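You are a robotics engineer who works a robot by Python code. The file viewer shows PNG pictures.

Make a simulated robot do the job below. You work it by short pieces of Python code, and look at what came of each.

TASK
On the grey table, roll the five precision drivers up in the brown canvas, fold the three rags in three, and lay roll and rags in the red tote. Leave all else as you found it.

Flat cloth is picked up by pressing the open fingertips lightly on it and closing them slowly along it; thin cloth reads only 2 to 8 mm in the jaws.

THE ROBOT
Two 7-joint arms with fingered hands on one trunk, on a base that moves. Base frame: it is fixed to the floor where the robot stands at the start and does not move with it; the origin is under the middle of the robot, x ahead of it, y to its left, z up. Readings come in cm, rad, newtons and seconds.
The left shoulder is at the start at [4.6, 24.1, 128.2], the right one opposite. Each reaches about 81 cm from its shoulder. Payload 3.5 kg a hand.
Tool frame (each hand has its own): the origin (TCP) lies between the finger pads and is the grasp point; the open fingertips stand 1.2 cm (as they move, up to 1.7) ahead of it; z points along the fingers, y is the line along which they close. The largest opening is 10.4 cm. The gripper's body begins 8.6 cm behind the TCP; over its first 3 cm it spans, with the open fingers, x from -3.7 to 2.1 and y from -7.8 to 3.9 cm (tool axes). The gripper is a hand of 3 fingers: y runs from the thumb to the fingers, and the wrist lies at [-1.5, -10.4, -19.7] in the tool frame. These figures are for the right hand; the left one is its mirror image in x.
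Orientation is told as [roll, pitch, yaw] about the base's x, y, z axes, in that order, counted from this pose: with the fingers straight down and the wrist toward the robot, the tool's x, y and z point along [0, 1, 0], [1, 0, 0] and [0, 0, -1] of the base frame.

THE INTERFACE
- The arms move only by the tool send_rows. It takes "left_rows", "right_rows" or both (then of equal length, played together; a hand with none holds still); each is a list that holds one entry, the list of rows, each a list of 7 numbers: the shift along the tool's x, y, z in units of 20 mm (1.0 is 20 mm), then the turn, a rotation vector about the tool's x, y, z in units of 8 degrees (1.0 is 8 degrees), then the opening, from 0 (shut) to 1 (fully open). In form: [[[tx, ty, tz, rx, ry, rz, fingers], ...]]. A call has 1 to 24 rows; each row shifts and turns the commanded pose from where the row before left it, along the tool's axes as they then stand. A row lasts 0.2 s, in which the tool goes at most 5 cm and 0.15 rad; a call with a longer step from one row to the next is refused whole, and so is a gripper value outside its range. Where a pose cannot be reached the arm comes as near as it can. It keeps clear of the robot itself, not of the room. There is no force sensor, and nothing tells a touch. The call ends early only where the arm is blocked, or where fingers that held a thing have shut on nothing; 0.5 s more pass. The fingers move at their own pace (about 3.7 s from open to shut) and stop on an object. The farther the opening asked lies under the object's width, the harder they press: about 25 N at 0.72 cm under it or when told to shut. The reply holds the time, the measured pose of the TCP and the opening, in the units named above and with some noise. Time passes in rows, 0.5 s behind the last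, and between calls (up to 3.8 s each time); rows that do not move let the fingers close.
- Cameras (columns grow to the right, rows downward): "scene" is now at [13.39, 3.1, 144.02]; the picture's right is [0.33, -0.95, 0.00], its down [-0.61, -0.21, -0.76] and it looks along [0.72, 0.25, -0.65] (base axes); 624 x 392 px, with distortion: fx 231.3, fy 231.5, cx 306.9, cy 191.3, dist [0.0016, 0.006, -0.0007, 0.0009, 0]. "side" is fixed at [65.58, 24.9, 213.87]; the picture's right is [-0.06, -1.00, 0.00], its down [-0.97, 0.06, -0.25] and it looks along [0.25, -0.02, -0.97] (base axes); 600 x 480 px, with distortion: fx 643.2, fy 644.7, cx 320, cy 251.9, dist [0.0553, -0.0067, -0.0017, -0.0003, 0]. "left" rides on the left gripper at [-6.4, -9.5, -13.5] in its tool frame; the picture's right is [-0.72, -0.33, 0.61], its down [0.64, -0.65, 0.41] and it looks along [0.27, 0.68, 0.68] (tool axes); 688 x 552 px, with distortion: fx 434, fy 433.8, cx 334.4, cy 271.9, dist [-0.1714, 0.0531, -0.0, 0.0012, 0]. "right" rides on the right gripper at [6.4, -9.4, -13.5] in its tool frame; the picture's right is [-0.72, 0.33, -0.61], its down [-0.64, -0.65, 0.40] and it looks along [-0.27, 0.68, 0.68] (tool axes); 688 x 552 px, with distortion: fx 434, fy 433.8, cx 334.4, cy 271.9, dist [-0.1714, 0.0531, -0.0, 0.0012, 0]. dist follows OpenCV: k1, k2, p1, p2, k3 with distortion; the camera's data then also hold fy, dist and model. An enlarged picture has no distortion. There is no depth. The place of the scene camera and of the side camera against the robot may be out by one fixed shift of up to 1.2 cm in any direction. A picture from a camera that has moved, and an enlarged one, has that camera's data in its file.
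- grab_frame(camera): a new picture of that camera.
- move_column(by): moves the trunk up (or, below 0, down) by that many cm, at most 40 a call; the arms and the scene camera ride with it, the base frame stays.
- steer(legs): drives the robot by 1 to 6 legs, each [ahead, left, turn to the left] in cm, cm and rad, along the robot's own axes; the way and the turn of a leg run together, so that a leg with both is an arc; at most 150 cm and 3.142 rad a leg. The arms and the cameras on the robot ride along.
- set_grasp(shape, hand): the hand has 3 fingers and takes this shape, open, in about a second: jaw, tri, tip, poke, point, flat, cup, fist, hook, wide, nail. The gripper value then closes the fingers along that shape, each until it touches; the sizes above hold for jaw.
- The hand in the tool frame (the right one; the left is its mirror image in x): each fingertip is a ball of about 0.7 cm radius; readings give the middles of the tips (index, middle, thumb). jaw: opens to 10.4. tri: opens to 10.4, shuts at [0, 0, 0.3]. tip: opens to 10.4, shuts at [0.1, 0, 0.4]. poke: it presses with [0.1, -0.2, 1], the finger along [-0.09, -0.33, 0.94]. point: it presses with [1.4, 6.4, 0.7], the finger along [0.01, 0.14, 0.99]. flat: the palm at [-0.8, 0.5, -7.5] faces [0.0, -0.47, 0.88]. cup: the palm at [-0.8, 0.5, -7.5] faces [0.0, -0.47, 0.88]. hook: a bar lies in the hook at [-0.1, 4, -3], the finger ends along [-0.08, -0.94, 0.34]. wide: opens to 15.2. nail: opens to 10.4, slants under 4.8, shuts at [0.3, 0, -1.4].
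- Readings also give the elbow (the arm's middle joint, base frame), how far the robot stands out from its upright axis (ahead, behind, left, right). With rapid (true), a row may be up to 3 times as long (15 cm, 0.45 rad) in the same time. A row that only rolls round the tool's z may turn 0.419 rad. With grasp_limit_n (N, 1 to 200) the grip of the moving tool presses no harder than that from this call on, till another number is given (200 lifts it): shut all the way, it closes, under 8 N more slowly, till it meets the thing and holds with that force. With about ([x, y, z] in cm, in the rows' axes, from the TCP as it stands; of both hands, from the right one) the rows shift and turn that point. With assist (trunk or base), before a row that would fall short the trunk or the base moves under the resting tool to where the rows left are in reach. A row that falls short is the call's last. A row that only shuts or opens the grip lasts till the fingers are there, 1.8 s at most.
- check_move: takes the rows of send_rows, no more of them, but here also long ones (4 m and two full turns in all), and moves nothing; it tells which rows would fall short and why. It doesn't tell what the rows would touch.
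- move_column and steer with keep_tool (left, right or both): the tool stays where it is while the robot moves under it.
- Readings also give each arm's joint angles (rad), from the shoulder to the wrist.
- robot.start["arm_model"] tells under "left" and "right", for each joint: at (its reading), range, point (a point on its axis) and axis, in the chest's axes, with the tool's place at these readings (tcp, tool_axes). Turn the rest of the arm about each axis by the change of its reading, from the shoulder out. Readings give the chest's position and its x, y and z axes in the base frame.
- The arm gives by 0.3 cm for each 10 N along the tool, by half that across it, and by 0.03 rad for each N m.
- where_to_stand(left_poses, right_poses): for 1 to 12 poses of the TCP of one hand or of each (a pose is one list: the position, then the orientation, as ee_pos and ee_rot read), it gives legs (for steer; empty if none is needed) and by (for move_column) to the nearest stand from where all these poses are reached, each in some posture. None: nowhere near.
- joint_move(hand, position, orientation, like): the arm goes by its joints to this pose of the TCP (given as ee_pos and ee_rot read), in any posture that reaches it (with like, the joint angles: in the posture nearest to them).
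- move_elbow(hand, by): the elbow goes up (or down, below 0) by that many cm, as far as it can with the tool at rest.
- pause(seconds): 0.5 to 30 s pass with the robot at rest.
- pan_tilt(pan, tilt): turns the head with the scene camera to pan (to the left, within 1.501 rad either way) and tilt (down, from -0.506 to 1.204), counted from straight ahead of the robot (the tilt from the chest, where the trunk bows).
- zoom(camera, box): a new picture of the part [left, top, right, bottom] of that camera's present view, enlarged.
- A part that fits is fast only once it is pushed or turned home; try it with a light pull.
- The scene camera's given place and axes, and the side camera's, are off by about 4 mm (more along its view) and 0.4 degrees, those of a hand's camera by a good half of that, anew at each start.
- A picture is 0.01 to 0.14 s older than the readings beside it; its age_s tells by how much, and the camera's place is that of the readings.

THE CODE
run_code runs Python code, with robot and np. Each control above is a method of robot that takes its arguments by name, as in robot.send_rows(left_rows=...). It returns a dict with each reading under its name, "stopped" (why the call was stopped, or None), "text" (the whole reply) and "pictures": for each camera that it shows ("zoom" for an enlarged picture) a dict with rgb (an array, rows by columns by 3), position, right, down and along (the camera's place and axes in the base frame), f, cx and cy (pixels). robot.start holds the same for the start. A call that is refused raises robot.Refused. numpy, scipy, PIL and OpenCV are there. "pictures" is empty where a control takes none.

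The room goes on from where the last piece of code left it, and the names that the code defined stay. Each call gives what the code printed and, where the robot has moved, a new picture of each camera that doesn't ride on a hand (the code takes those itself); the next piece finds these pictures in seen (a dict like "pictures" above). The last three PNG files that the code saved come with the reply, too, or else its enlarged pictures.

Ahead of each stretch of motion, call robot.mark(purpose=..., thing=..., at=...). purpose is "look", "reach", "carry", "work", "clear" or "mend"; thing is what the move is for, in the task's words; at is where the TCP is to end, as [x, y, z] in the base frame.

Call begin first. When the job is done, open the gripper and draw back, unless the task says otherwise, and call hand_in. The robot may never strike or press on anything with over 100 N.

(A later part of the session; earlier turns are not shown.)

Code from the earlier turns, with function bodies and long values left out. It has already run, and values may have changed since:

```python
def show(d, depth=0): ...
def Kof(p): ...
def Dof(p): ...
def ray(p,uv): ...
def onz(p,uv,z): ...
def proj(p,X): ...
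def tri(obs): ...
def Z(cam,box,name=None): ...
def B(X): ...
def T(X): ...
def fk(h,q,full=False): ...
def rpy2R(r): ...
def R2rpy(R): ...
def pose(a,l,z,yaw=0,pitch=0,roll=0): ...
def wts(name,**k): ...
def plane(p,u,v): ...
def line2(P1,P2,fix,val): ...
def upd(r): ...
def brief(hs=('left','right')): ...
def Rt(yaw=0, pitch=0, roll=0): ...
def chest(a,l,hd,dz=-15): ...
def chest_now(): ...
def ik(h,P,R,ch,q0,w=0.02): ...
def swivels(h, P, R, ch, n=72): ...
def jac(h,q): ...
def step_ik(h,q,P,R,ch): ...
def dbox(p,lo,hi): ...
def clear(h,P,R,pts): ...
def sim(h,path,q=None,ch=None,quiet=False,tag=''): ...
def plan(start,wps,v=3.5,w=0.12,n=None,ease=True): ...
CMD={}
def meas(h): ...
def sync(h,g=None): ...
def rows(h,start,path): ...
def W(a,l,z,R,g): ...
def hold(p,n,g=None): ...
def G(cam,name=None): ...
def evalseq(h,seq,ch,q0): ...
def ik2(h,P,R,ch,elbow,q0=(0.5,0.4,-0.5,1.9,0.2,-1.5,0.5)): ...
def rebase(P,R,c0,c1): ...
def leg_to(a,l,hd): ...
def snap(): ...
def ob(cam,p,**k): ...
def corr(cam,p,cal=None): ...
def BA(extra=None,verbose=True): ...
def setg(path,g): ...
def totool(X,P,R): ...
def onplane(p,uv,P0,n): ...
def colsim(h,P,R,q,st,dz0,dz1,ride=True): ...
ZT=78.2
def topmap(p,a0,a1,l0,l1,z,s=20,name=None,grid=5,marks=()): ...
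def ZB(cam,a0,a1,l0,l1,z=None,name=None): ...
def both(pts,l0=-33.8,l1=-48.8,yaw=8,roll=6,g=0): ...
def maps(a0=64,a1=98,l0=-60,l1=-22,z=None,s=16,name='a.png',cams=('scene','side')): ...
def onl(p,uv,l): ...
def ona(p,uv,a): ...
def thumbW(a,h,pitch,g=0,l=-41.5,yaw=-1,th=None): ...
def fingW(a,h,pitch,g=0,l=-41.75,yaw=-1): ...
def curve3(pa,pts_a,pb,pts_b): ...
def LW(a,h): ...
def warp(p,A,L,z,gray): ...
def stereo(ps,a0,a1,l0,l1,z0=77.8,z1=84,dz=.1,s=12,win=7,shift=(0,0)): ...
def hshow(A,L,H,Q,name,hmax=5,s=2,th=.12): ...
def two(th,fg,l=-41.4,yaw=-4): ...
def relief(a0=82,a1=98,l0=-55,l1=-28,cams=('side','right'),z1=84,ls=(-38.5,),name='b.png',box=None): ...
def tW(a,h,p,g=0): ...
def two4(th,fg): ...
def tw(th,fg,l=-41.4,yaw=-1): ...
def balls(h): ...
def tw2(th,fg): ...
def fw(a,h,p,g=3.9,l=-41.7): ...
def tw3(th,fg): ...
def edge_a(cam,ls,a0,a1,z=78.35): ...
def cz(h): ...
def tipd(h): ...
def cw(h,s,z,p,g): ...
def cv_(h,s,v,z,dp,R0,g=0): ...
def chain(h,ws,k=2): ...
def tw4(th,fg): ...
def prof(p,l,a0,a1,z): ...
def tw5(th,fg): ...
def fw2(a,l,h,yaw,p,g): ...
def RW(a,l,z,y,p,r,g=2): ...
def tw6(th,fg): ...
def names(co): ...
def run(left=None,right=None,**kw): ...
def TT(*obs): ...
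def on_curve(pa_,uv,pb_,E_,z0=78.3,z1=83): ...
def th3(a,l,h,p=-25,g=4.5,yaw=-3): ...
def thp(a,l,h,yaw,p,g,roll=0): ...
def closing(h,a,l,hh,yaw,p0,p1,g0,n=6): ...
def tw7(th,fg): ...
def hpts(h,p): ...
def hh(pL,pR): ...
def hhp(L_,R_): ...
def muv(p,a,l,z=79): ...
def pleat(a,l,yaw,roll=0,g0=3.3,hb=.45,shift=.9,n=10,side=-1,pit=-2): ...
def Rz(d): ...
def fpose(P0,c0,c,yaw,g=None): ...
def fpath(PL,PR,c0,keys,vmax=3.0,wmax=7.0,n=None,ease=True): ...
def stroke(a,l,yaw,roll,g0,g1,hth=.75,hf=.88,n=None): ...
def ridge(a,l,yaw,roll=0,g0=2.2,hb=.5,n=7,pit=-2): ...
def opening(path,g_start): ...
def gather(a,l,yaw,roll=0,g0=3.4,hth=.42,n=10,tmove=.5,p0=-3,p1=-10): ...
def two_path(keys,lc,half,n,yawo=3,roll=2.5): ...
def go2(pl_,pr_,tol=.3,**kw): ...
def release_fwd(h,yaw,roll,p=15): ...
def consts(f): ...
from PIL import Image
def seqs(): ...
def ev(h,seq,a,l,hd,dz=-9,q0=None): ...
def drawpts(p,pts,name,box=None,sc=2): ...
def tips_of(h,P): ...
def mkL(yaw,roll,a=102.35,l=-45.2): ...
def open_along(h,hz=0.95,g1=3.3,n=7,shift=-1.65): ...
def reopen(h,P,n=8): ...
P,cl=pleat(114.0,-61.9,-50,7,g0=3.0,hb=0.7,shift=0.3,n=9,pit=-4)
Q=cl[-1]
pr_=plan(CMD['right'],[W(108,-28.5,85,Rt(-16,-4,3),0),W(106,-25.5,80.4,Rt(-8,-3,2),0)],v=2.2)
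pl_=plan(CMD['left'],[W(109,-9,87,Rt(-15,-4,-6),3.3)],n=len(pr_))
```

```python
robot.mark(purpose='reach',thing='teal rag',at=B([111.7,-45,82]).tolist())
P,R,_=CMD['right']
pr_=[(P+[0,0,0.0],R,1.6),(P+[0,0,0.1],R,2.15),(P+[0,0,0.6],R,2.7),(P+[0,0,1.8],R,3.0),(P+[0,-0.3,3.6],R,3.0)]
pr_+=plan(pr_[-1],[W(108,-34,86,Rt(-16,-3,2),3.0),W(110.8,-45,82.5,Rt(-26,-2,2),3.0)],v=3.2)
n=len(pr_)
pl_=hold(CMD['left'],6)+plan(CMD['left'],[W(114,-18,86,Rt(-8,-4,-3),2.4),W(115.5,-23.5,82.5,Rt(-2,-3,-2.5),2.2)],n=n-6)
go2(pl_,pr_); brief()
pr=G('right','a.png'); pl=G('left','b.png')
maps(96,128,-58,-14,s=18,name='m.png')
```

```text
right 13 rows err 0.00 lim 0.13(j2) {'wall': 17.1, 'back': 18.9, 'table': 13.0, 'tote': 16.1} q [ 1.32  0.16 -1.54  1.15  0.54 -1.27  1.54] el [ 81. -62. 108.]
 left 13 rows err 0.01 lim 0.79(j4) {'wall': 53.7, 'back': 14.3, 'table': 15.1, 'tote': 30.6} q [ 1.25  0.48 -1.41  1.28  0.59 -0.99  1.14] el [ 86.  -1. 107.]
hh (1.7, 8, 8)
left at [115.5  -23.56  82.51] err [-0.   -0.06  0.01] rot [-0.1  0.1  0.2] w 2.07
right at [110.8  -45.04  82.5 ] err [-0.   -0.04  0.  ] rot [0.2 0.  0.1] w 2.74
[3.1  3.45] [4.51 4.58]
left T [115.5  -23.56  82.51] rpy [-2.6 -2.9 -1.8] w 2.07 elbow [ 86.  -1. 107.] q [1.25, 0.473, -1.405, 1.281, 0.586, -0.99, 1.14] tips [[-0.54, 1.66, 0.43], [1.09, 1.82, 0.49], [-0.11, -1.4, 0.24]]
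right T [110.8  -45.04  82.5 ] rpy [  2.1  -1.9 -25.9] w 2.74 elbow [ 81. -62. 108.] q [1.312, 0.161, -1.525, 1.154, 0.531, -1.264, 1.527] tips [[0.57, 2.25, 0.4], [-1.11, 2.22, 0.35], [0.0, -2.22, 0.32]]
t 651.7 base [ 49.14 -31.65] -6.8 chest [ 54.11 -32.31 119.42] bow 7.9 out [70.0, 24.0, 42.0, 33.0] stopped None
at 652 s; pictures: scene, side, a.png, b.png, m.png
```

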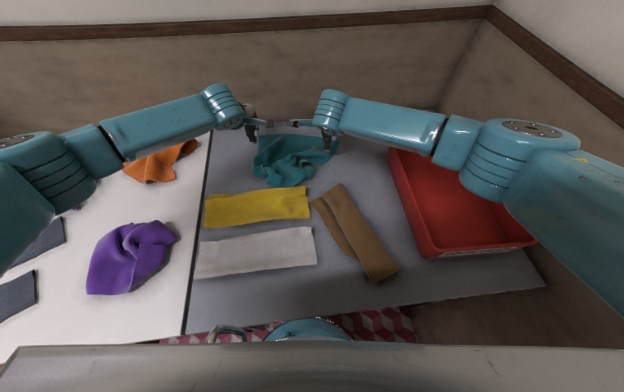

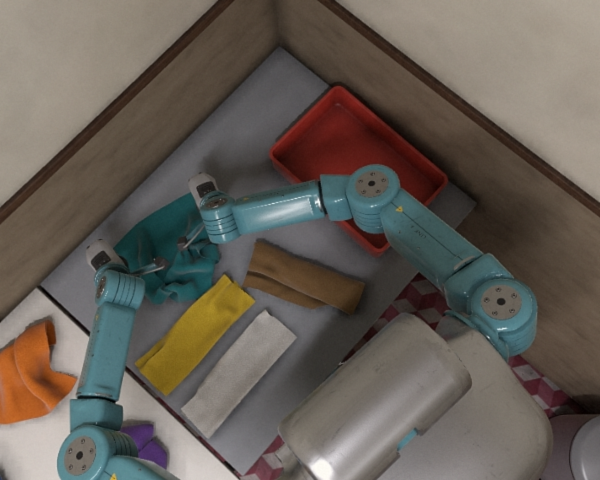

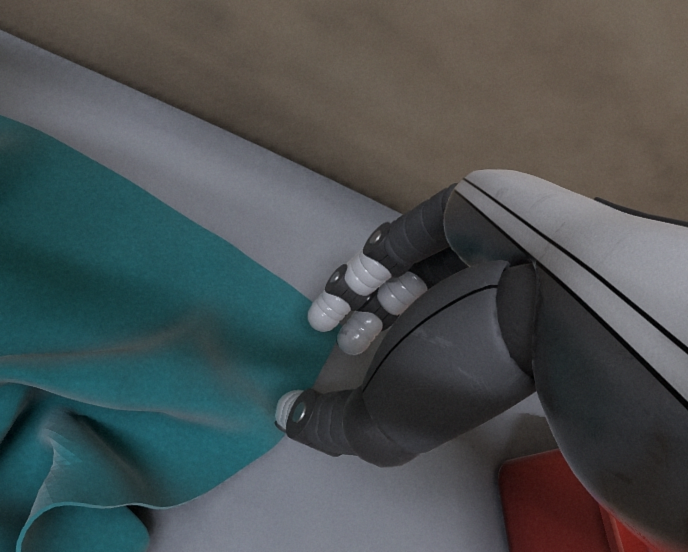

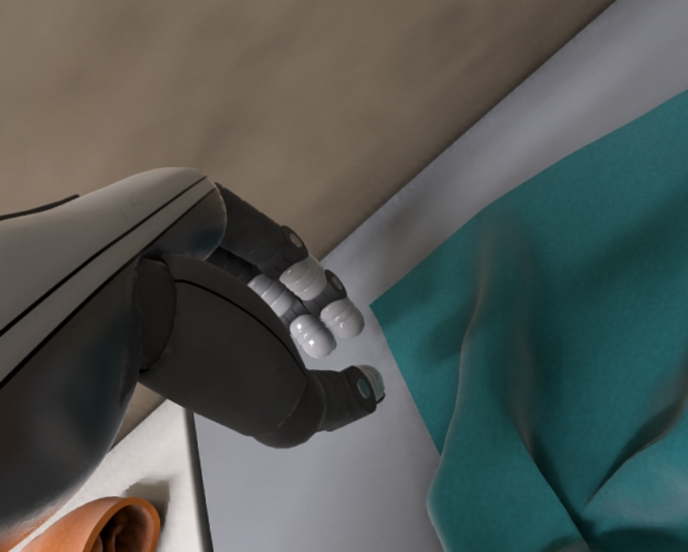

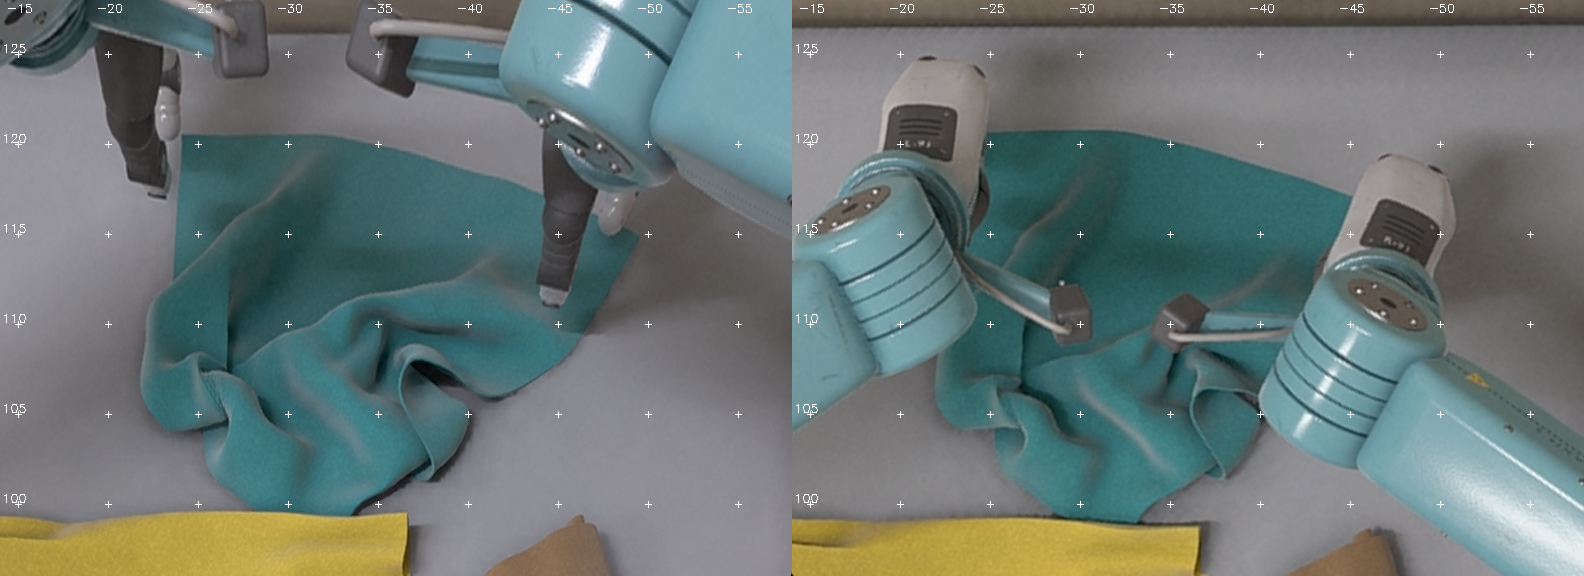

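```python
robot.mark(purpose='work',thing='teal rag',at=B([119.3,-24.3,79.0]).tolist())
L0=W(117.6,-26.0,79.05,Rt(1,-1,-1),2.2); R0_=W(112.3,-45.3,79.05,Rt(-26,-1.5,1),3.0)
L1=W(119.3,-24.2,79.05,Rt(-14,-1,-1),2.2); R1_=W(114.1,-46.0,79.05,Rt(-5,-1.5,1),3.0)
pl_=plan(CMD['left'],[(L0[0]+[-0.1,0.2,1.4],L0[1],2.2),L0],n=6)+plan(L0,[L1],n=7)
pr_=plan(CMD['right'],[(R0_[0]+[-0.1,0,1.4],R0_[1],3.0),R0_],n=6)+plan(R0_,[R1_],n=7)
pl_+=plan(L1,[(L1[0]+[0,0,1.5],L1[1],2.6),W(116.5,-23,82.3,Rt(-11,-2,-2.5),4.4)],n=5)
pr_+=plan(R1_,[(R1_[0]+[0,0,1.5],R1_[1],3.3),W(111.5,-45.5,82.3,Rt(-9,-2,2.5),4.4)],n=5)
go2(pl_,pr_); brief()
pr=G('right','a.png'); pl=G('left','b.png')
maps(96,128,-58,-14,s=18,name='m.png')
```

```text
right 18 rows err 0.02 lim 0.46(j2) {'wall': 14.2, 'back': 15.5, 'table': 11.9, 'tote': 11.7} q [ 1.32  0.26 -1.54  1.19  0.6  -1.03  1.26] el [ 80. -65. 108.]
 left 18 rows err 0.02 lim 0.67(j2) {'wall': 50.3, 'back': 9.4, 'table': 12.0, 'tote': 26.4} q [ 1.27  0.48 -1.4   1.2   0.74 -0.85  0.87] el [ 86.  -0. 108.]
hh (-1.1, 8, 8)
NOT RUN
left T [115.5  -23.56  82.51] rpy [-2.6 -2.9 -1.8] w 2.07 elbow [ 86.  -1. 107.] q [1.25, 0.473, -1.405, 1.281, 0.586, -0.99, 1.14] tips [[-0.54, 1.66, 0.43], [1.09, 1.82, 0.49], [-0.11, -1.4, 0.24]]
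right T [110.8  -45.04  82.5 ] rpy [  2.1  -1.9 -25.9] w 2.74 elbow [ 81. -62. 108.] q [1.312, 0.161, -1.525, 1.154, 0.531, -1.264, 1.527] tips [[0.57, 2.25, 0.4], [-1.11, 2.22, 0.35], [0.0, -2.22, 0.32]]
t 651.7 base [ 49.14 -31.65] -6.8 chest [ 54.11 -32.31 119.42] bow 7.9 out [70.0, 24.0, 42.0, 33.0] stopped None
at 652 s; pictures: a.png, b.png, m.png
```

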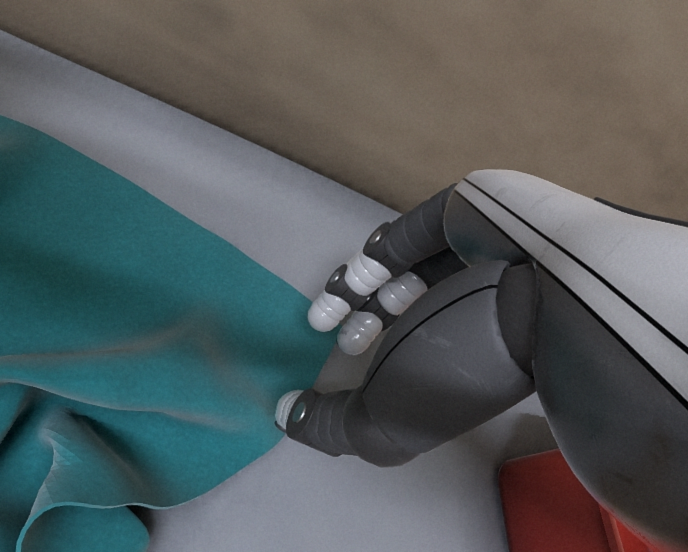

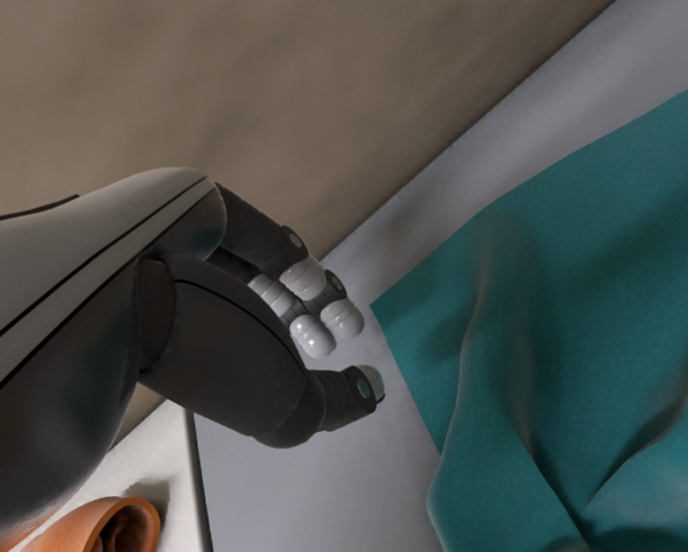

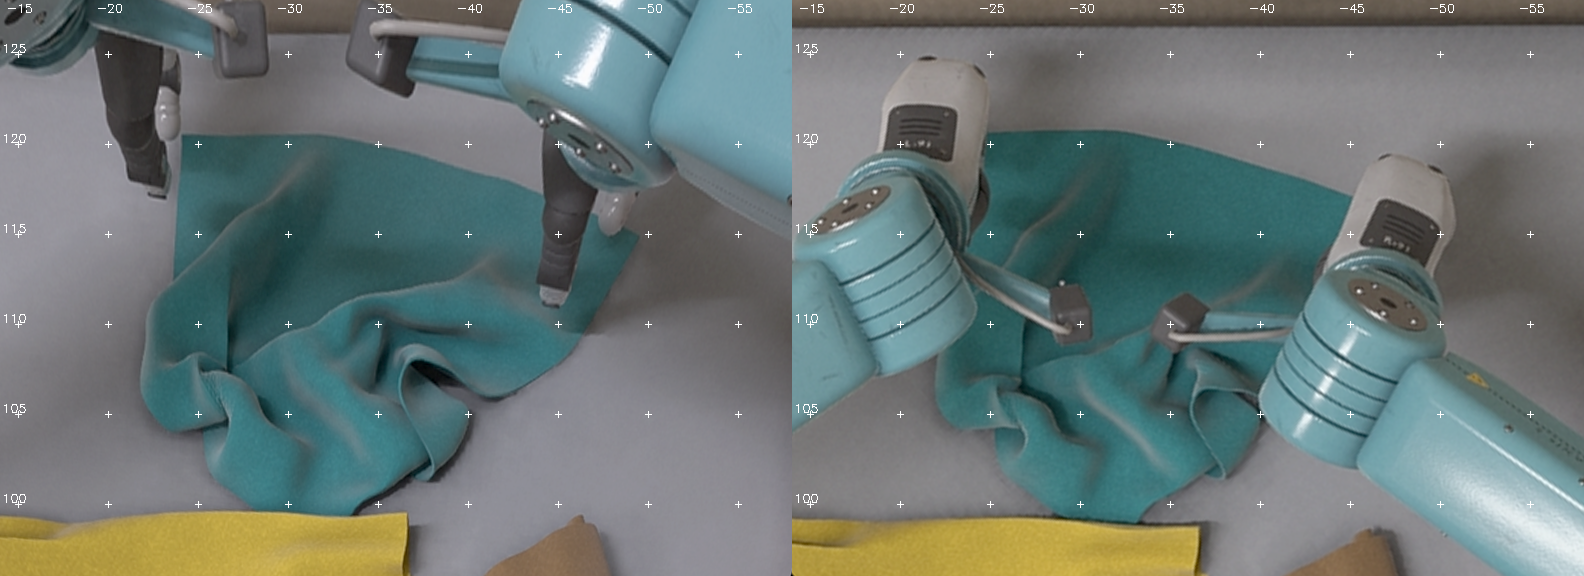

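```python
robot.mark(purpose='work',thing='teal rag',at=B([119.3,-24.3,79.0]).tolist())
L0=W(117.6,-26.0,79.05,Rt(-5,-1,-2),2.2); R0_=W(112.3,-45.3,79.05,Rt(-19,-1.5,2),3.0)
L1=W(119.3,-24.2,79.05,Rt(-20,-1,-2),2.2); R1_=W(114.1,-46.0,79.05,Rt(1,-1.5,2),3.0)
pl_=plan(CMD['left'],[(L0[0]+[-0.1,0.2,1.4],L0[1],2.2),L0],n=6)+plan(L0,[L1],n=7)
pr_=plan(CMD['right'],[(R0_[0]+[-0.1,0,1.4],R0_[1],3.0),R0_],n=6)+plan(R0_,[R1_],n=7)
pl_+=plan(L1,[(L1[0]+[0,0,1.5],L1[1],2.6),W(116.5,-23,82.3,Rt(-13,-2,-2.5),4.4)],n=5)
pr_+=plan(R1_,[(R1_[0]+[0,0,1.5],R1_[1],3.3),W(111.5,-45.5,82.3,Rt(-7,-2,2.5),4.4)],n=5)
go2(pl_,pr_); brief()
pr=G('right','a.png'); pl=G('left','b.png')
maps(96,128,-58,-14,s=18,name='m.png')
```

```text
right 18 rows err 0.02 lim 0.53(j2) {'wall': 13.9, 'back': 15.4, 'table': 11.9, 'tote': 10.8} q [ 1.33  0.26 -1.55  1.2   0.62 -1.    1.22] el [ 80. -65. 108.]
 left 18 rows err 0.02 lim 0.70(j2) {'wall': 51.5, 'back': 8.9, 'table': 12.0, 'tote': 27.7} q [ 1.27  0.49 -1.41  1.19  0.78 -0.83  0.83] el [ 86.  -0. 108.]
hh (1.3, 8, 8)
left at [116.51 -23.07  82.35] err [ 0.01 -0.07  0.05] rot [ 0.   0.1 -0.1] w 4.33
right at [111.53 -45.52  82.3 ] err [ 0.03 -0.02  0.  ] rot [0.  0.1 0.2] w 4.18
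[5.94 6.05] [5.88 5.93]
left T [116.51 -23.07  82.35] rpy [ -2.5  -1.9 -13.1] w 4.33 elbow [ 86.  -0. 108.] q [1.272, 0.489, -1.41, 1.189, 0.778, -0.831, 0.82] tips [[-0.6, 2.85, 0.43], [1.02, 2.9, 0.42], [0.01, -3.06, 0.25]]
right T [111.53 -45.52  82.3 ] rpy [ 2.5 -1.9 -6.8] w 4.18 elbow [ 80. -65. 108.] q [1.323, 0.265, -1.541, 1.197, 0.623, -1.004, 1.215] tips [[0.6, 2.87, 0.36], [-1.04, 2.88, 0.42], [-0.06, -2.97, 0.24]]
t 656.0 base [ 49.14 -31.66] -6.8 chest [ 54.12 -32.31 119.39] bow 7.9 out [72.0, 24.0, 43.0, 36.0] stopped None
at 656 s; pictures: scene, side, a.png, b.png, m.png
```

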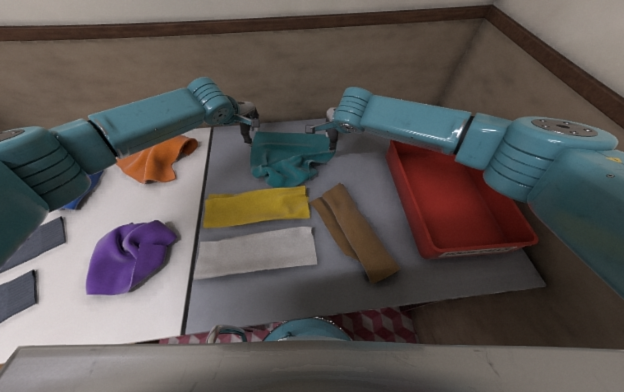

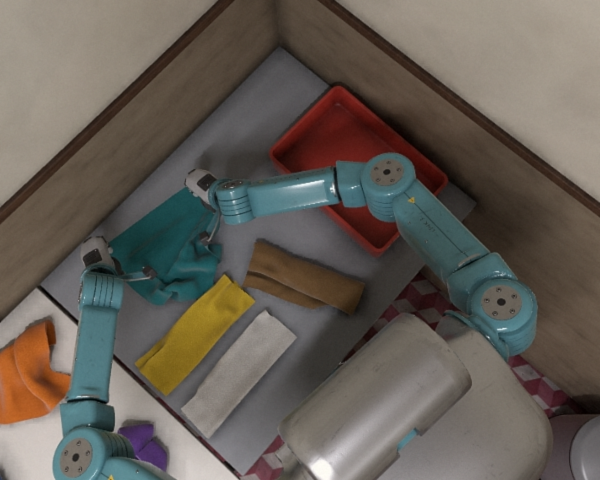

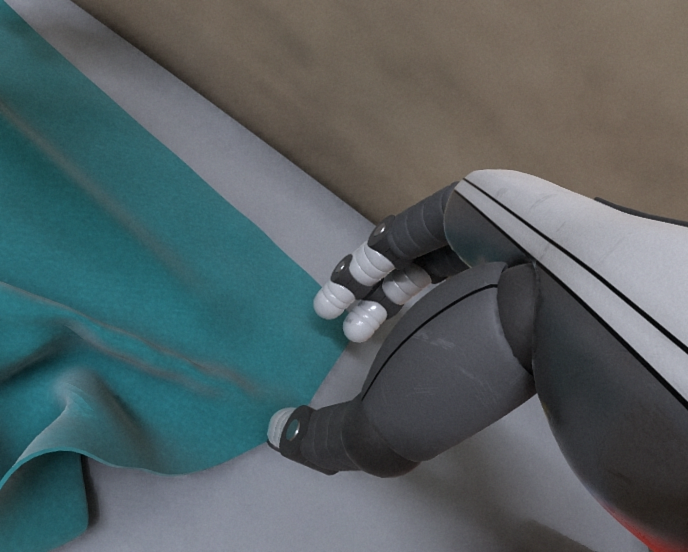

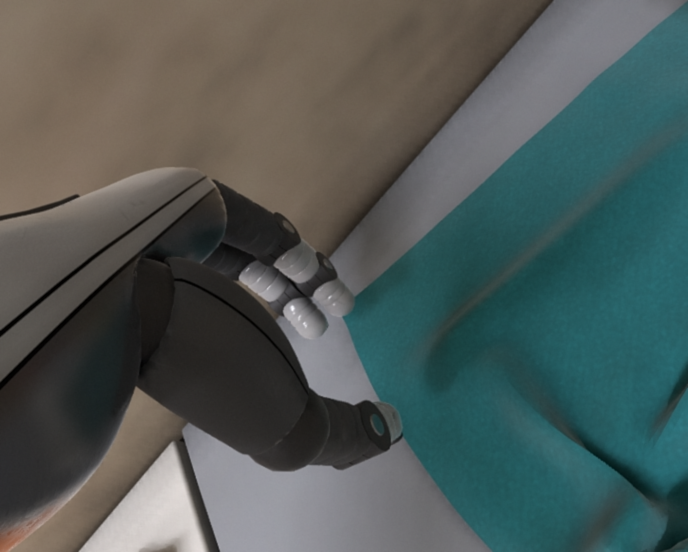

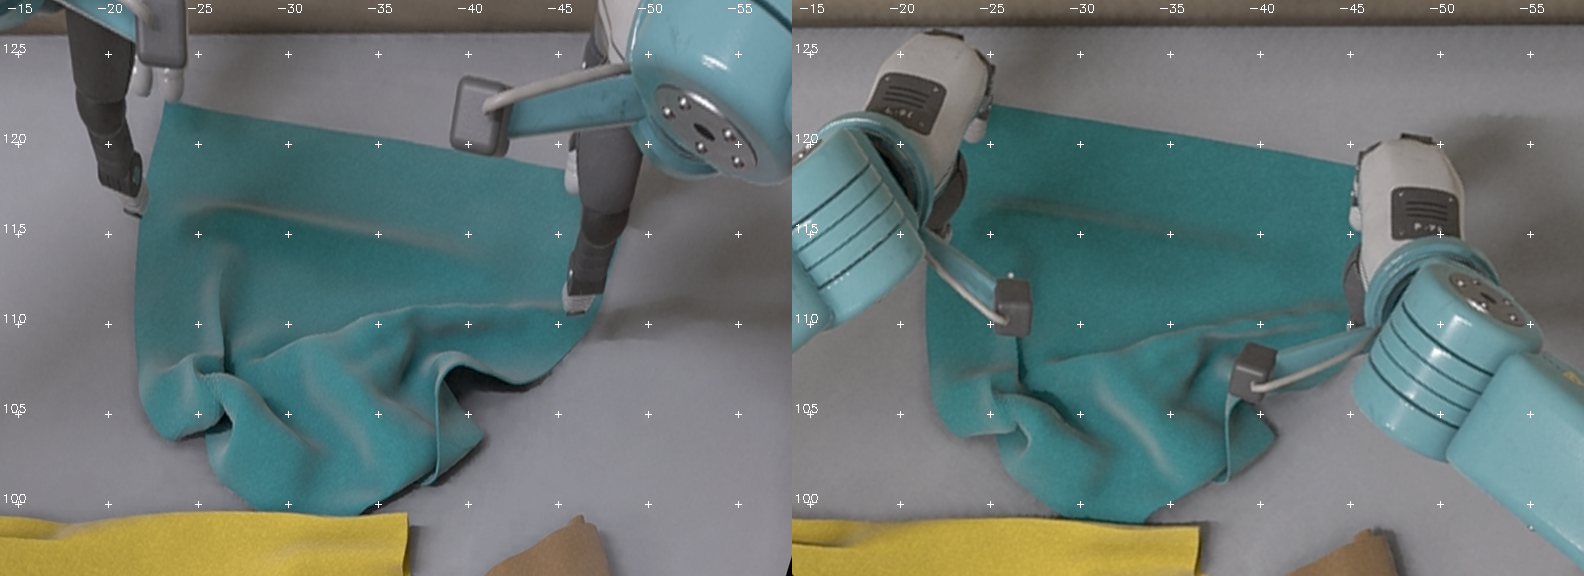

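```python
E=[]
for uv in [(5,0),(160,140),(315,277)]:
    E.append(T(onz(pr,uv,ZT+0.15))); print(uv,np.round(E[-1],2))
for uv in [(345,347),(312,402),(262,447),(230,462),(170,474)]:
    print('right edge',uv,np.round(T(onz(pr,uv,ZT+0.2)),2))
for uv in [(686,0),(520,148),(358,296)]:
    E.append(T(onz(pl,uv,ZT+0.15))); print(uv,np.round(E[-1],2))
for uv in [(346,320),(378,395),(430,475),(490,550)]:
    print('left edge',uv,np.round(T(onz(pl,uv,ZT+0.15)),2))
E=np.array(E); k=np.polyfit(E[:,1],E[:,0],1); yw=np.degrees(np.arctan(-k[0])); print(k,yw,np.round(E[:,0]-np.polyval(k,E[:,1]),2))
aL=np.polyval(k,-24.6)-7.9/np.cos(np.radians(yw))+0.1; aR=np.polyval(k,-44.7)-7.9/np.cos(np.radians(yw))+0.1
print(aL,aR)
PL,clL=ridge(aL,-24.6,-11,-2.5,g0=4.3,hb=0.40,n=13)
PR,clR=ridge(aR,-44.7,-9,2.5,g0=4.3,hb=0.40,n=13)
drawpts(pl,[np.r_[t[:2],ZT+0.2] for t in tips_of('left',PL)],'a.png',box=[300,250,688,552],sc=2)
drawpts(pr,[np.r_[t[:2],ZT+0.2] for t in tips_of('right',PR)],'b.png',box=[0,230,400,552],sc=2)
print(hh(PL,PR))
```

```text
(5, 0) [122.59 -23.18  78.35]
(160, 140) [120.62 -34.48  78.35]
(315, 277) [118.74 -45.81  78.35]
right edge (345, 347) [115.6  -48.84  78.4 ]
right edge (312, 402) [111.68 -47.78  78.4 ]
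right edge (262, 447) [108.58 -46.02  78.4 ]
right edge (230, 462) [107.4  -44.88  78.4 ]
right edge (170, 474) [106.   -42.77  78.4 ]
(686, 0) [118.19 -47.72  78.35]
(520, 148) [120.23 -36.31  78.35]
(358, 296) [122.02 -24.66  78.35]
left edge (346, 320) [121.5  -23.26  78.35]
left edge (378, 395) [116.71 -22.04  78.35]
left edge (430, 475) [112.18 -21.63  78.35]
left edge (490, 550) [108.56 -21.65  78.35]
[  0.17 126.37] -9.594340274061151 [ 0.13  0.07  0.11 -0.12 -0.01 -0.19]
114.30453832419559 110.90692005613165
(4.6, 8, 8)
at 656 s; pictures: a.png, b.png
```

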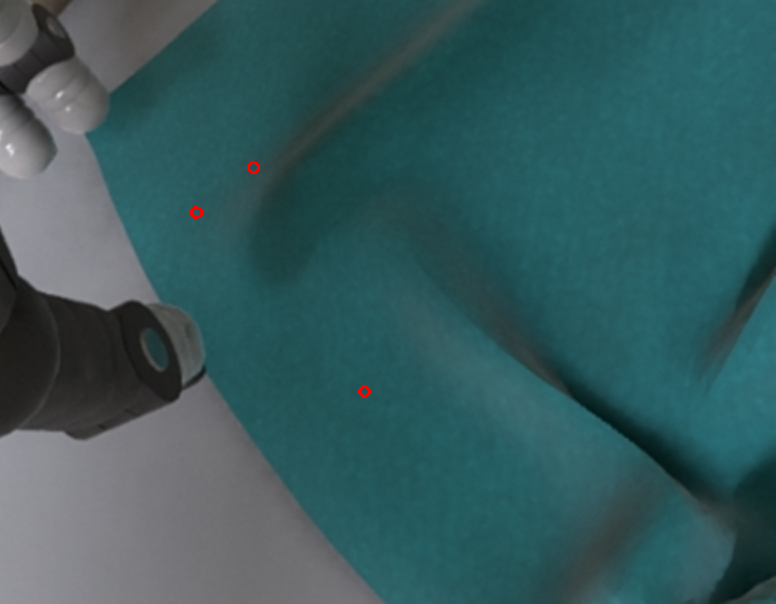

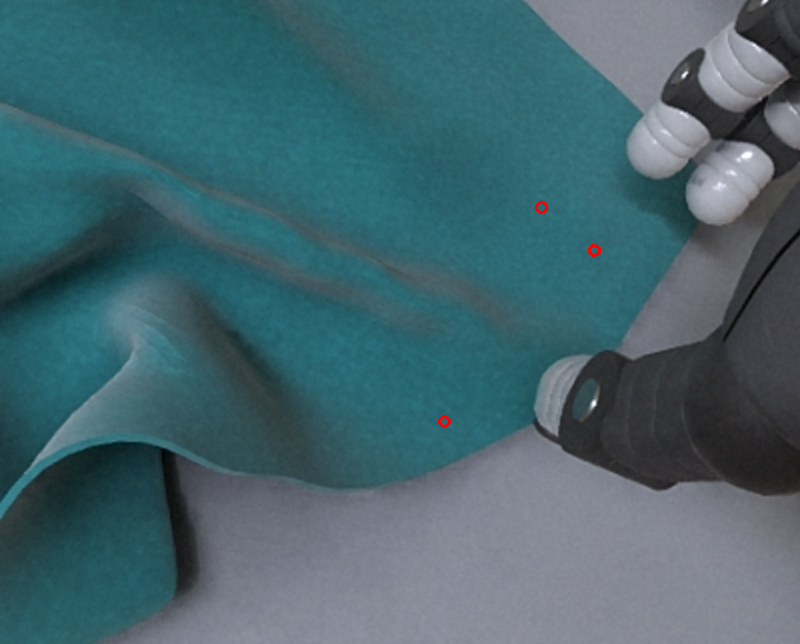

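```python
PR,clR=ridge(110.95,-44.4,-10,2.5,g0=4.3,hb=0.40,n=13)
robot.mark(purpose='reach',thing='teal rag',at=B(PR[0]).tolist())
pl_=plan(CMD['left'],[(PL[0]+[0.15,0.1,1.3],PL[1],4.3),PL],n=5)+hold(PL,1)+clL
pr_=plan(CMD['right'],[(PR[0]+[0,-0.1,1.3],PR[1],4.3),PR],n=5)+hold(PR,1)+clR
pl_+=plan(pl_[-1],[(pl_[-1][0]+[0,0,2.5],pl_[-1][1],0)],n=4)
pr_+=plan(pr_[-1],[(pr_[-1][0]+[0,0,2.5],pr_[-1][1],0)],n=4)
go2(pl_,pr_,grasp_limit_n=8); brief()
pr=G('right','a.png'); pl=G('left','b.png')
maps(96,128,-58,-14,s=18,name='m.png')
```

```text
right 23 rows err 0.02 lim 0.60(j2) {'wall': 14.2, 'back': 18.5, 'table': 11.7, 'tote': 13.1} q [ 1.3   0.23 -1.55  1.19  0.57 -1.05  1.3 ] el [ 80. -64. 107.]
 left 23 rows err 0.01 lim 0.86(j2) {'wall': 54.2, 'back': 13.0, 'table': 11.7, 'tote': 30.2} q [ 1.24  0.49 -1.41  1.29  0.66 -0.9   0.98] el [ 85.  -0. 107.]
hh (4.1, 8, 8)
left at [114.28 -24.59  81.47] err [-0.02  0.01  0.02] rot [ 0.1 -0.  -0.3] w 1.26
right at [110.93 -44.43  81.4 ] err [-0.02 -0.03 -0.05] rot [0.  0.1 0.2] w 1.18
[1.51 2.08] [1.62 2.16]
left T [114.28 -24.59  81.47] rpy [ -2.4  -2.  -11.3] w 1.26 elbow [ 85.  -0. 107.] q [1.241, 0.49, -1.424, 1.288, 0.668, -0.89, 0.974] tips [[-0.62, 0.94, 0.18], [1.11, 1.17, 0.24], [-0.13, -0.48, -0.01]]
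right T [110.93 -44.43  81.4 ] rpy [ 2.5 -1.9 -9.8] w 1.18 elbow [ 80. -64. 108.] q [1.309, 0.229, -1.559, 1.187, 0.581, -1.042, 1.304] tips [[0.66, 0.86, 0.23], [-1.13, 1.1, 0.31], [0.11, -0.66, 0.14]]
t 662.1 base [ 49.14 -31.66] -6.8 chest [ 54.09 -32.31 119.45] bow 7.8 out [69.0, 24.0, 43.0, 35.0] stopped None
at 662 s; pictures: scene, side, a.png, b.png, m.png
```

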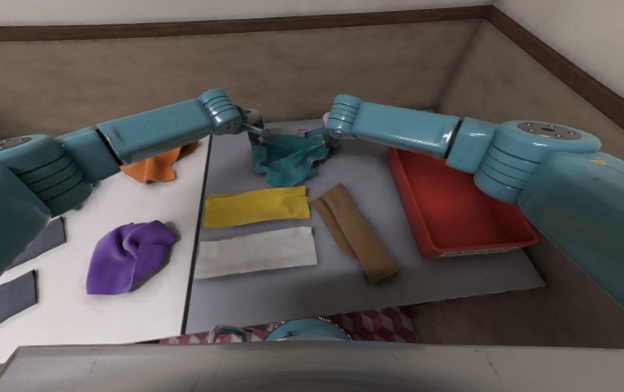

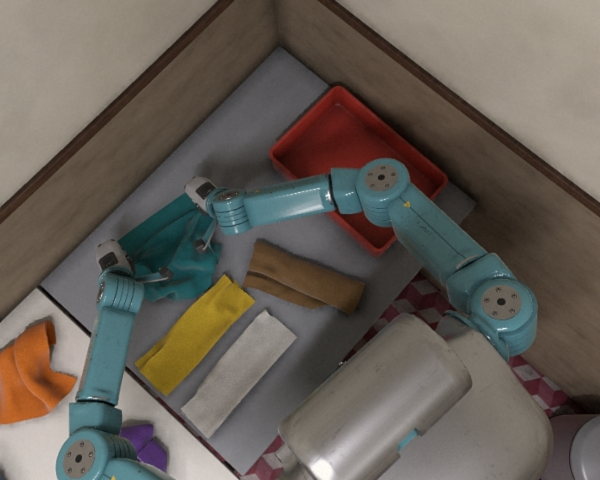

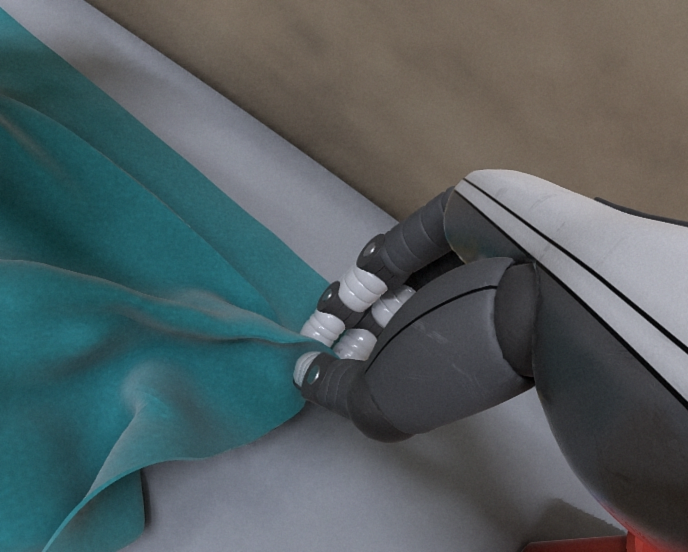

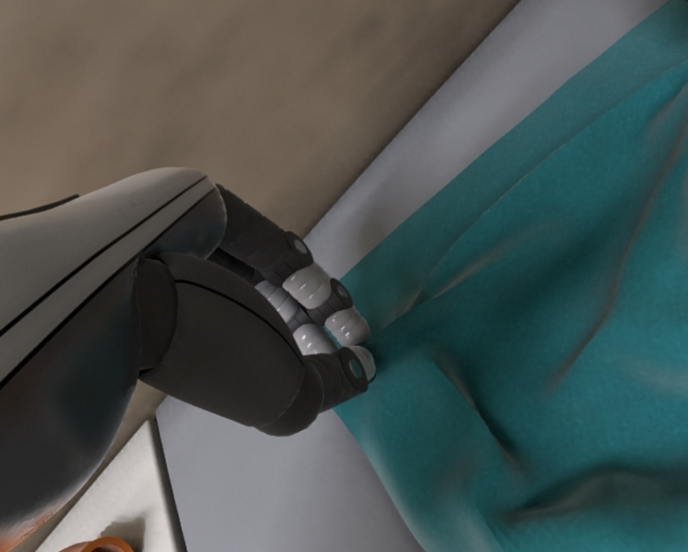

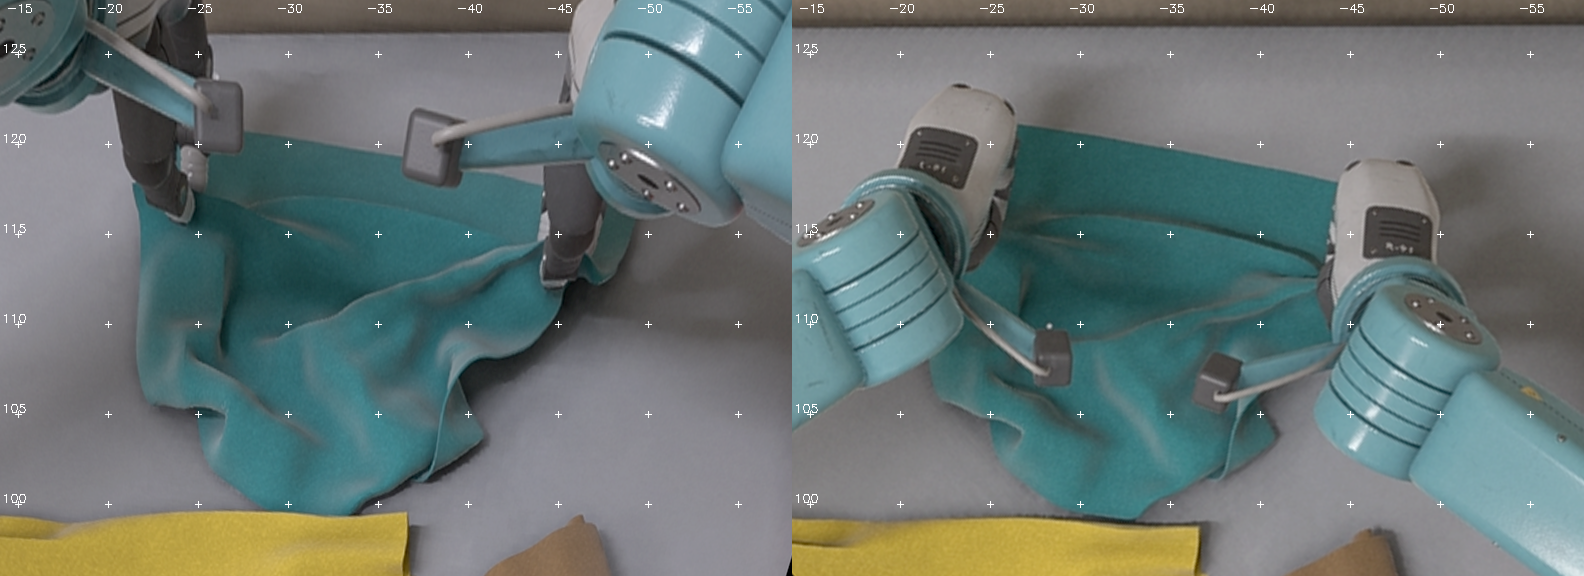

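```python
robot.mark(purpose='work',thing='teal rag',at=B([115,-23.5,98.9]).tolist())
n=14
pl_=plan(CMD['left'],[W(114.3,-24.3,88,Rt(-9,-2,-2.5),0),W(115,-23.5,98.9,Rt(-1.5,-2,-2.5),0)],n=n)
pr_=plan(CMD['right'],[W(112,-44.35,88,Rt(-6,-2,2.5),0),W(115,-43.8,98.9,Rt(0.5,-2,2.5),0)],n=n)
go2(pl_,pr_); brief()
pl=G('left','b.png'); pr=G('right','a.png')
zs=ZB('scene',106,124,-52,-15,z=89,name='c.png')
```

```text
right 14 rows err 0.02 lim 0.63(j2) {'wall': 13.6, 'back': 14.6, 'table': 14.9, 'tote': 14.9} q [ 1.6   0.23 -1.42  1.15  0.95 -1.15  0.88] el [ 82. -64. 116.]
 left 14 rows err 0.02 lim 0.69(j6) {'wall': 53.6, 'back': 14.6, 'table': 14.8, 'tote': 31.0} q [ 1.52  0.55 -1.31  1.49  0.84 -1.31  1.05] el [ 87.   1. 115.]
hh (4.2, 8, 8)
left at [115.07 -23.55  98.94] err [ 0.07 -0.05  0.04] rot [-0.2  0.  -0.3] w 1.18
right at [115.03 -43.85  98.87] err [ 0.03 -0.05 -0.03] rot [ 0.   0.2 -0.2] w 1.15
[1.42 1.93] [1.62 2.16]
left T [115.07 -23.55  98.94] rpy [-2.7 -2.  -1.8] w 1.18 elbow [ 87.   1. 114.] q [1.504, 0.546, -1.288, 1.485, 0.831, -1.318, 1.031] tips [[-0.48, 0.88, 0.18], [1.06, 1.02, 0.2], [-0.13, -0.48, -0.01]]
right T [115.03 -43.85  98.87] rpy [ 2.5 -1.8  0.3] w 1.15 elbow [ 82. -64. 116.] q [1.597, 0.225, -1.401, 1.15, 0.939, -1.159, 0.876] tips [[0.66, 0.86, 0.23], [-1.13, 1.1, 0.31], [0.11, -0.66, 0.14]]
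t 665.6 base [ 49.14 -31.66] -6.8 chest [ 54.14 -32.3  119.37] bow 7.9 out [72.0, 24.0, 45.0, 35.0] stopped None
at 666 s; pictures: scene, side, b.png, a.png, c.png
```

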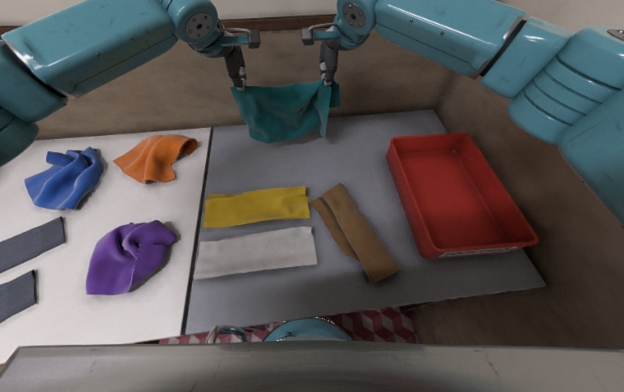

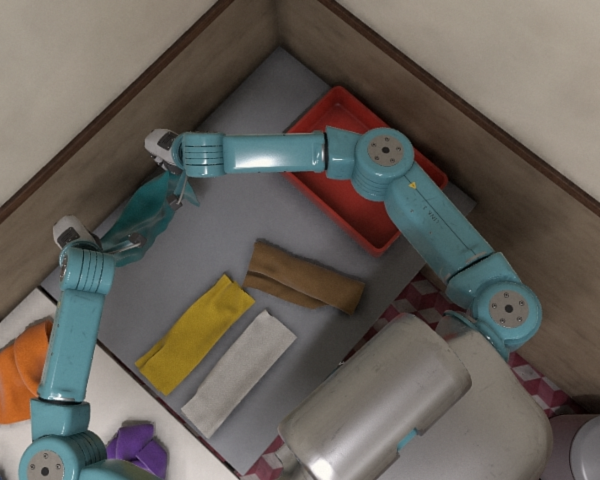

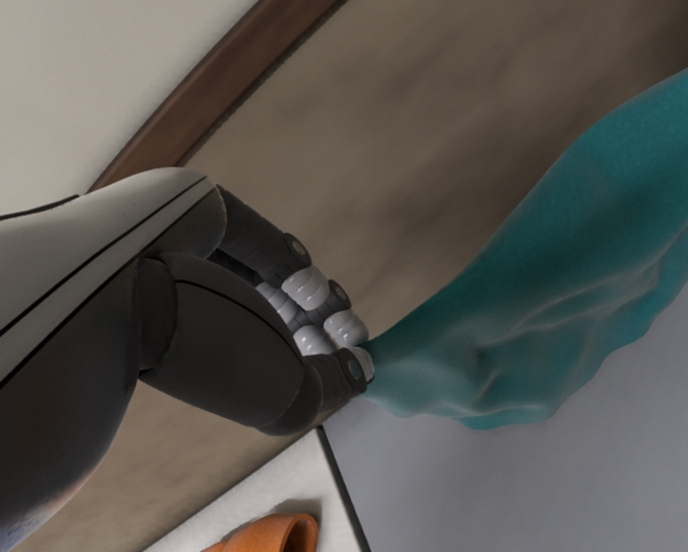

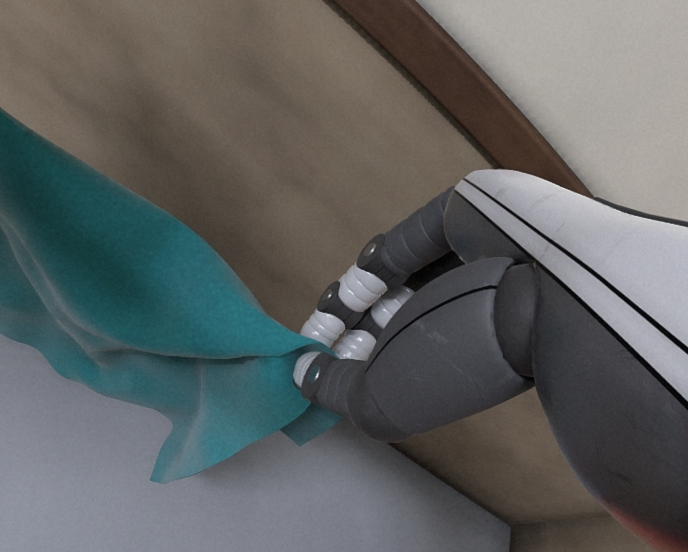

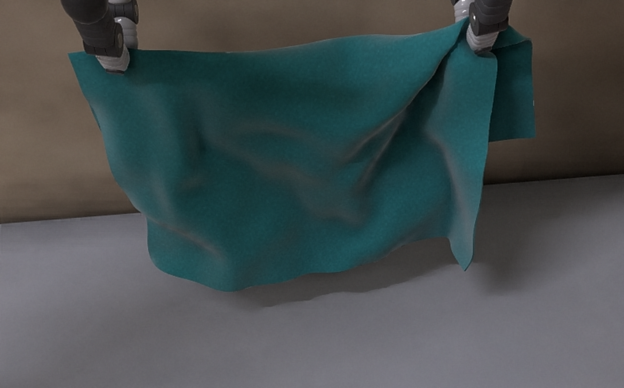

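```python
print('BR',TT((pr,(162,484)),(zs,(465,271))))
print('flap R',TT((pr,(300,446)),(zs,(535,138))))
print('BL lowest',TT((pl,(545,421)),(zs,(228,291))), TT((pl,(470,429)),(zs,(155,268))))
zl=Z('left',[340,270,640,460],'b.png')
z3=ZB('side',108,122,-50,-18,z=90,name='a.png')
im=Image.open('a.png'); im.resize((im.width*2,im.height*2),Image.LANCZOS).save('a.png')
z2=ZB('scene',110,120,-32,-18,z=88,name='c.png')
```

```text
BR [110.91 -43.55   6.26]
flap R [114.72 -47.85  13.41]
BL lowest [113.39 -27.21   3.66] [115.85 -22.47   3.94]
at 669 s; pictures: b.png, a.png, c.png
```

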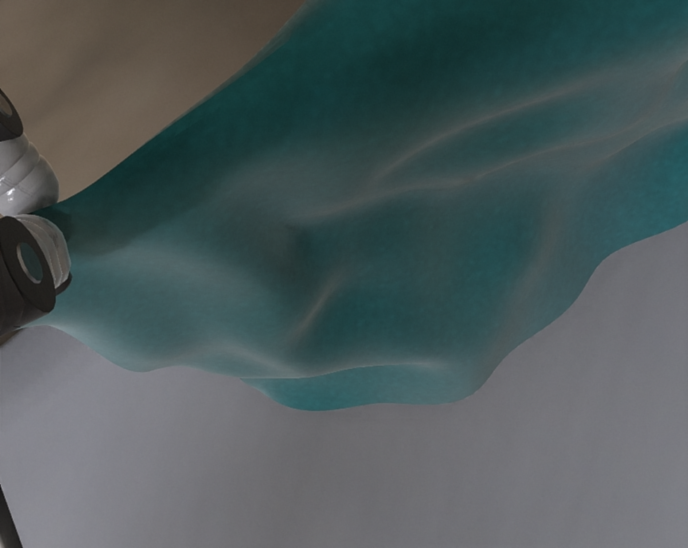

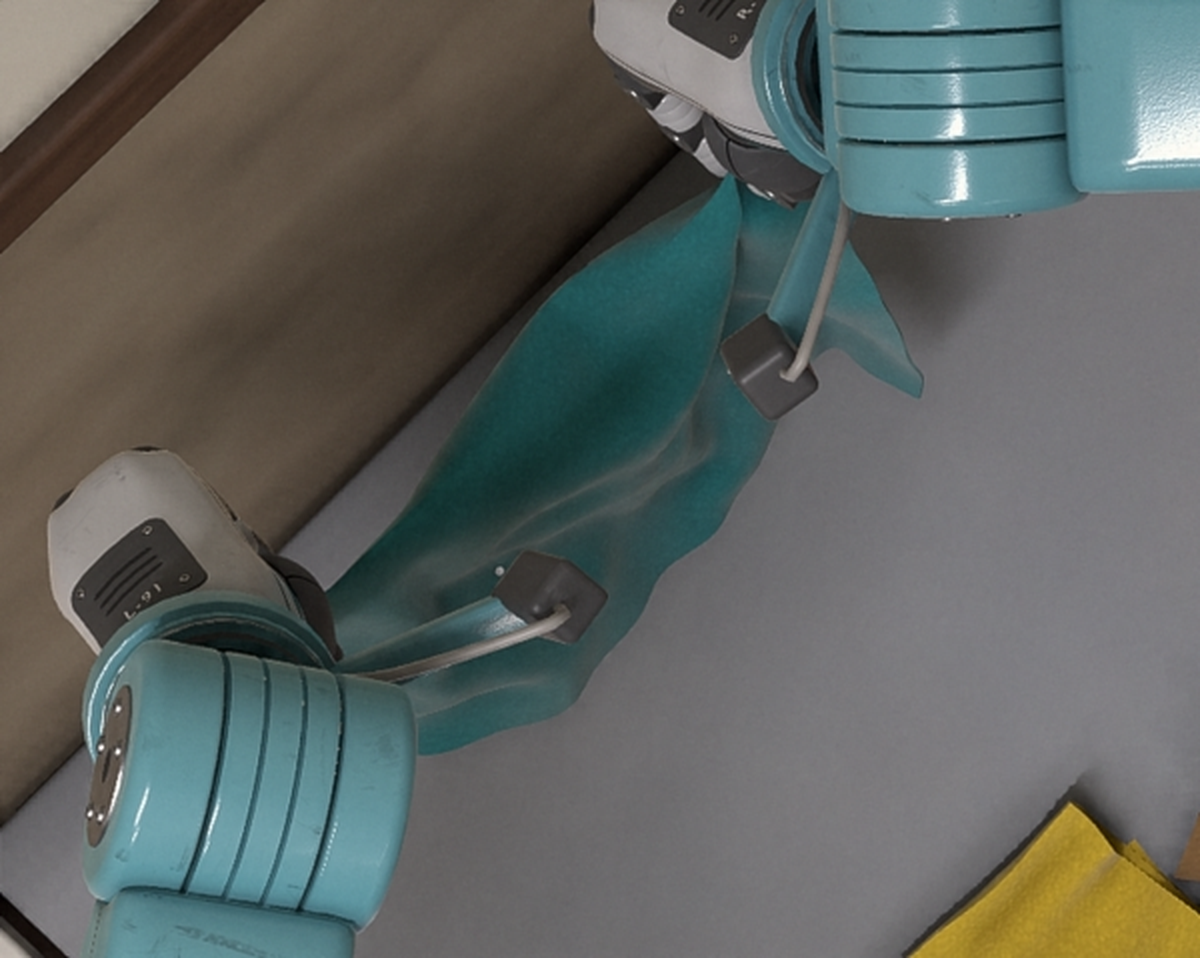

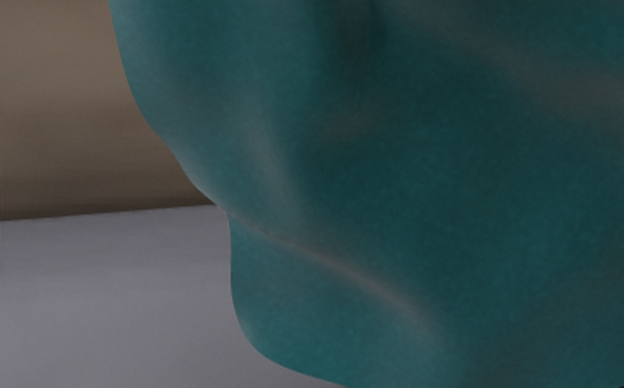

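```python
keys=[(107,20,-2),(102.5,17.2,-2),(104,14.5,-2),(109,13.5,-3),(113.5,11,-5),(117,6,-8),(118.6,1.7,-10)]
def lay(keys,lL,lR,n,yL=-1.5,yR=0.5):
    return (plan(CMD['left'],[W(a,lL,ZT+h,Rt(yL,p,-2.5),0) for a,h,p in keys],n=n),
            plan(CMD['right'],[W(a,lR,ZT+h,Rt(yR,p,2.5),0) for a,h,p in keys],n=n))
pl_,pr_=lay(keys,-24,-44.3,24)
sim('left',pl_); sim('right',pr_); print(hhp(pl_,pr_))
print([np.round(p[0][[0,2]]-[0,ZT],1).tolist() for p in pl_])
```

```text
left 24 rows err 0.02 lim 0.47(j4) {'wall': 53.1, 'back': 13.0, 'table': 11.4, 'tote': 29.0} q [ 1.21  0.39 -1.43  1.11  0.41 -0.83  1.24] el [ 85.  -3. 106.]
 right 24 rows err 0.01 lim 0.42(j2) {'wall': 7.1, 'back': 13.0, 'table': 11.4, 'tote': 12.0} q [ 1.29  0.02 -1.53  0.63  0.65 -0.59  0.95] el [ 81. -58. 107.]
(4.5, 8, 8)
[[114.2, 20.7], [112.8, 20.6], [111.1, 20.5], [109.5, 20.4], [107.9, 20.1], [106.3, 19.8], [104.5, 19.1], [103.0, 18.1], [102.5, 16.9], [103.3, 15.2], [104.4, 14.3], [106.0, 14.0], [107.8, 13.8], [109.4, 13.4], [111.0, 12.7], [112.5, 11.8], [113.7, 10.8], [114.8, 9.6], [115.8, 8.2], [116.6, 6.7], [117.4, 5.2], [118.0, 3.7], [118.4, 2.4], [118.6, 1.7]]
at 669 s; pictures: none, as the robot has not moved
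```

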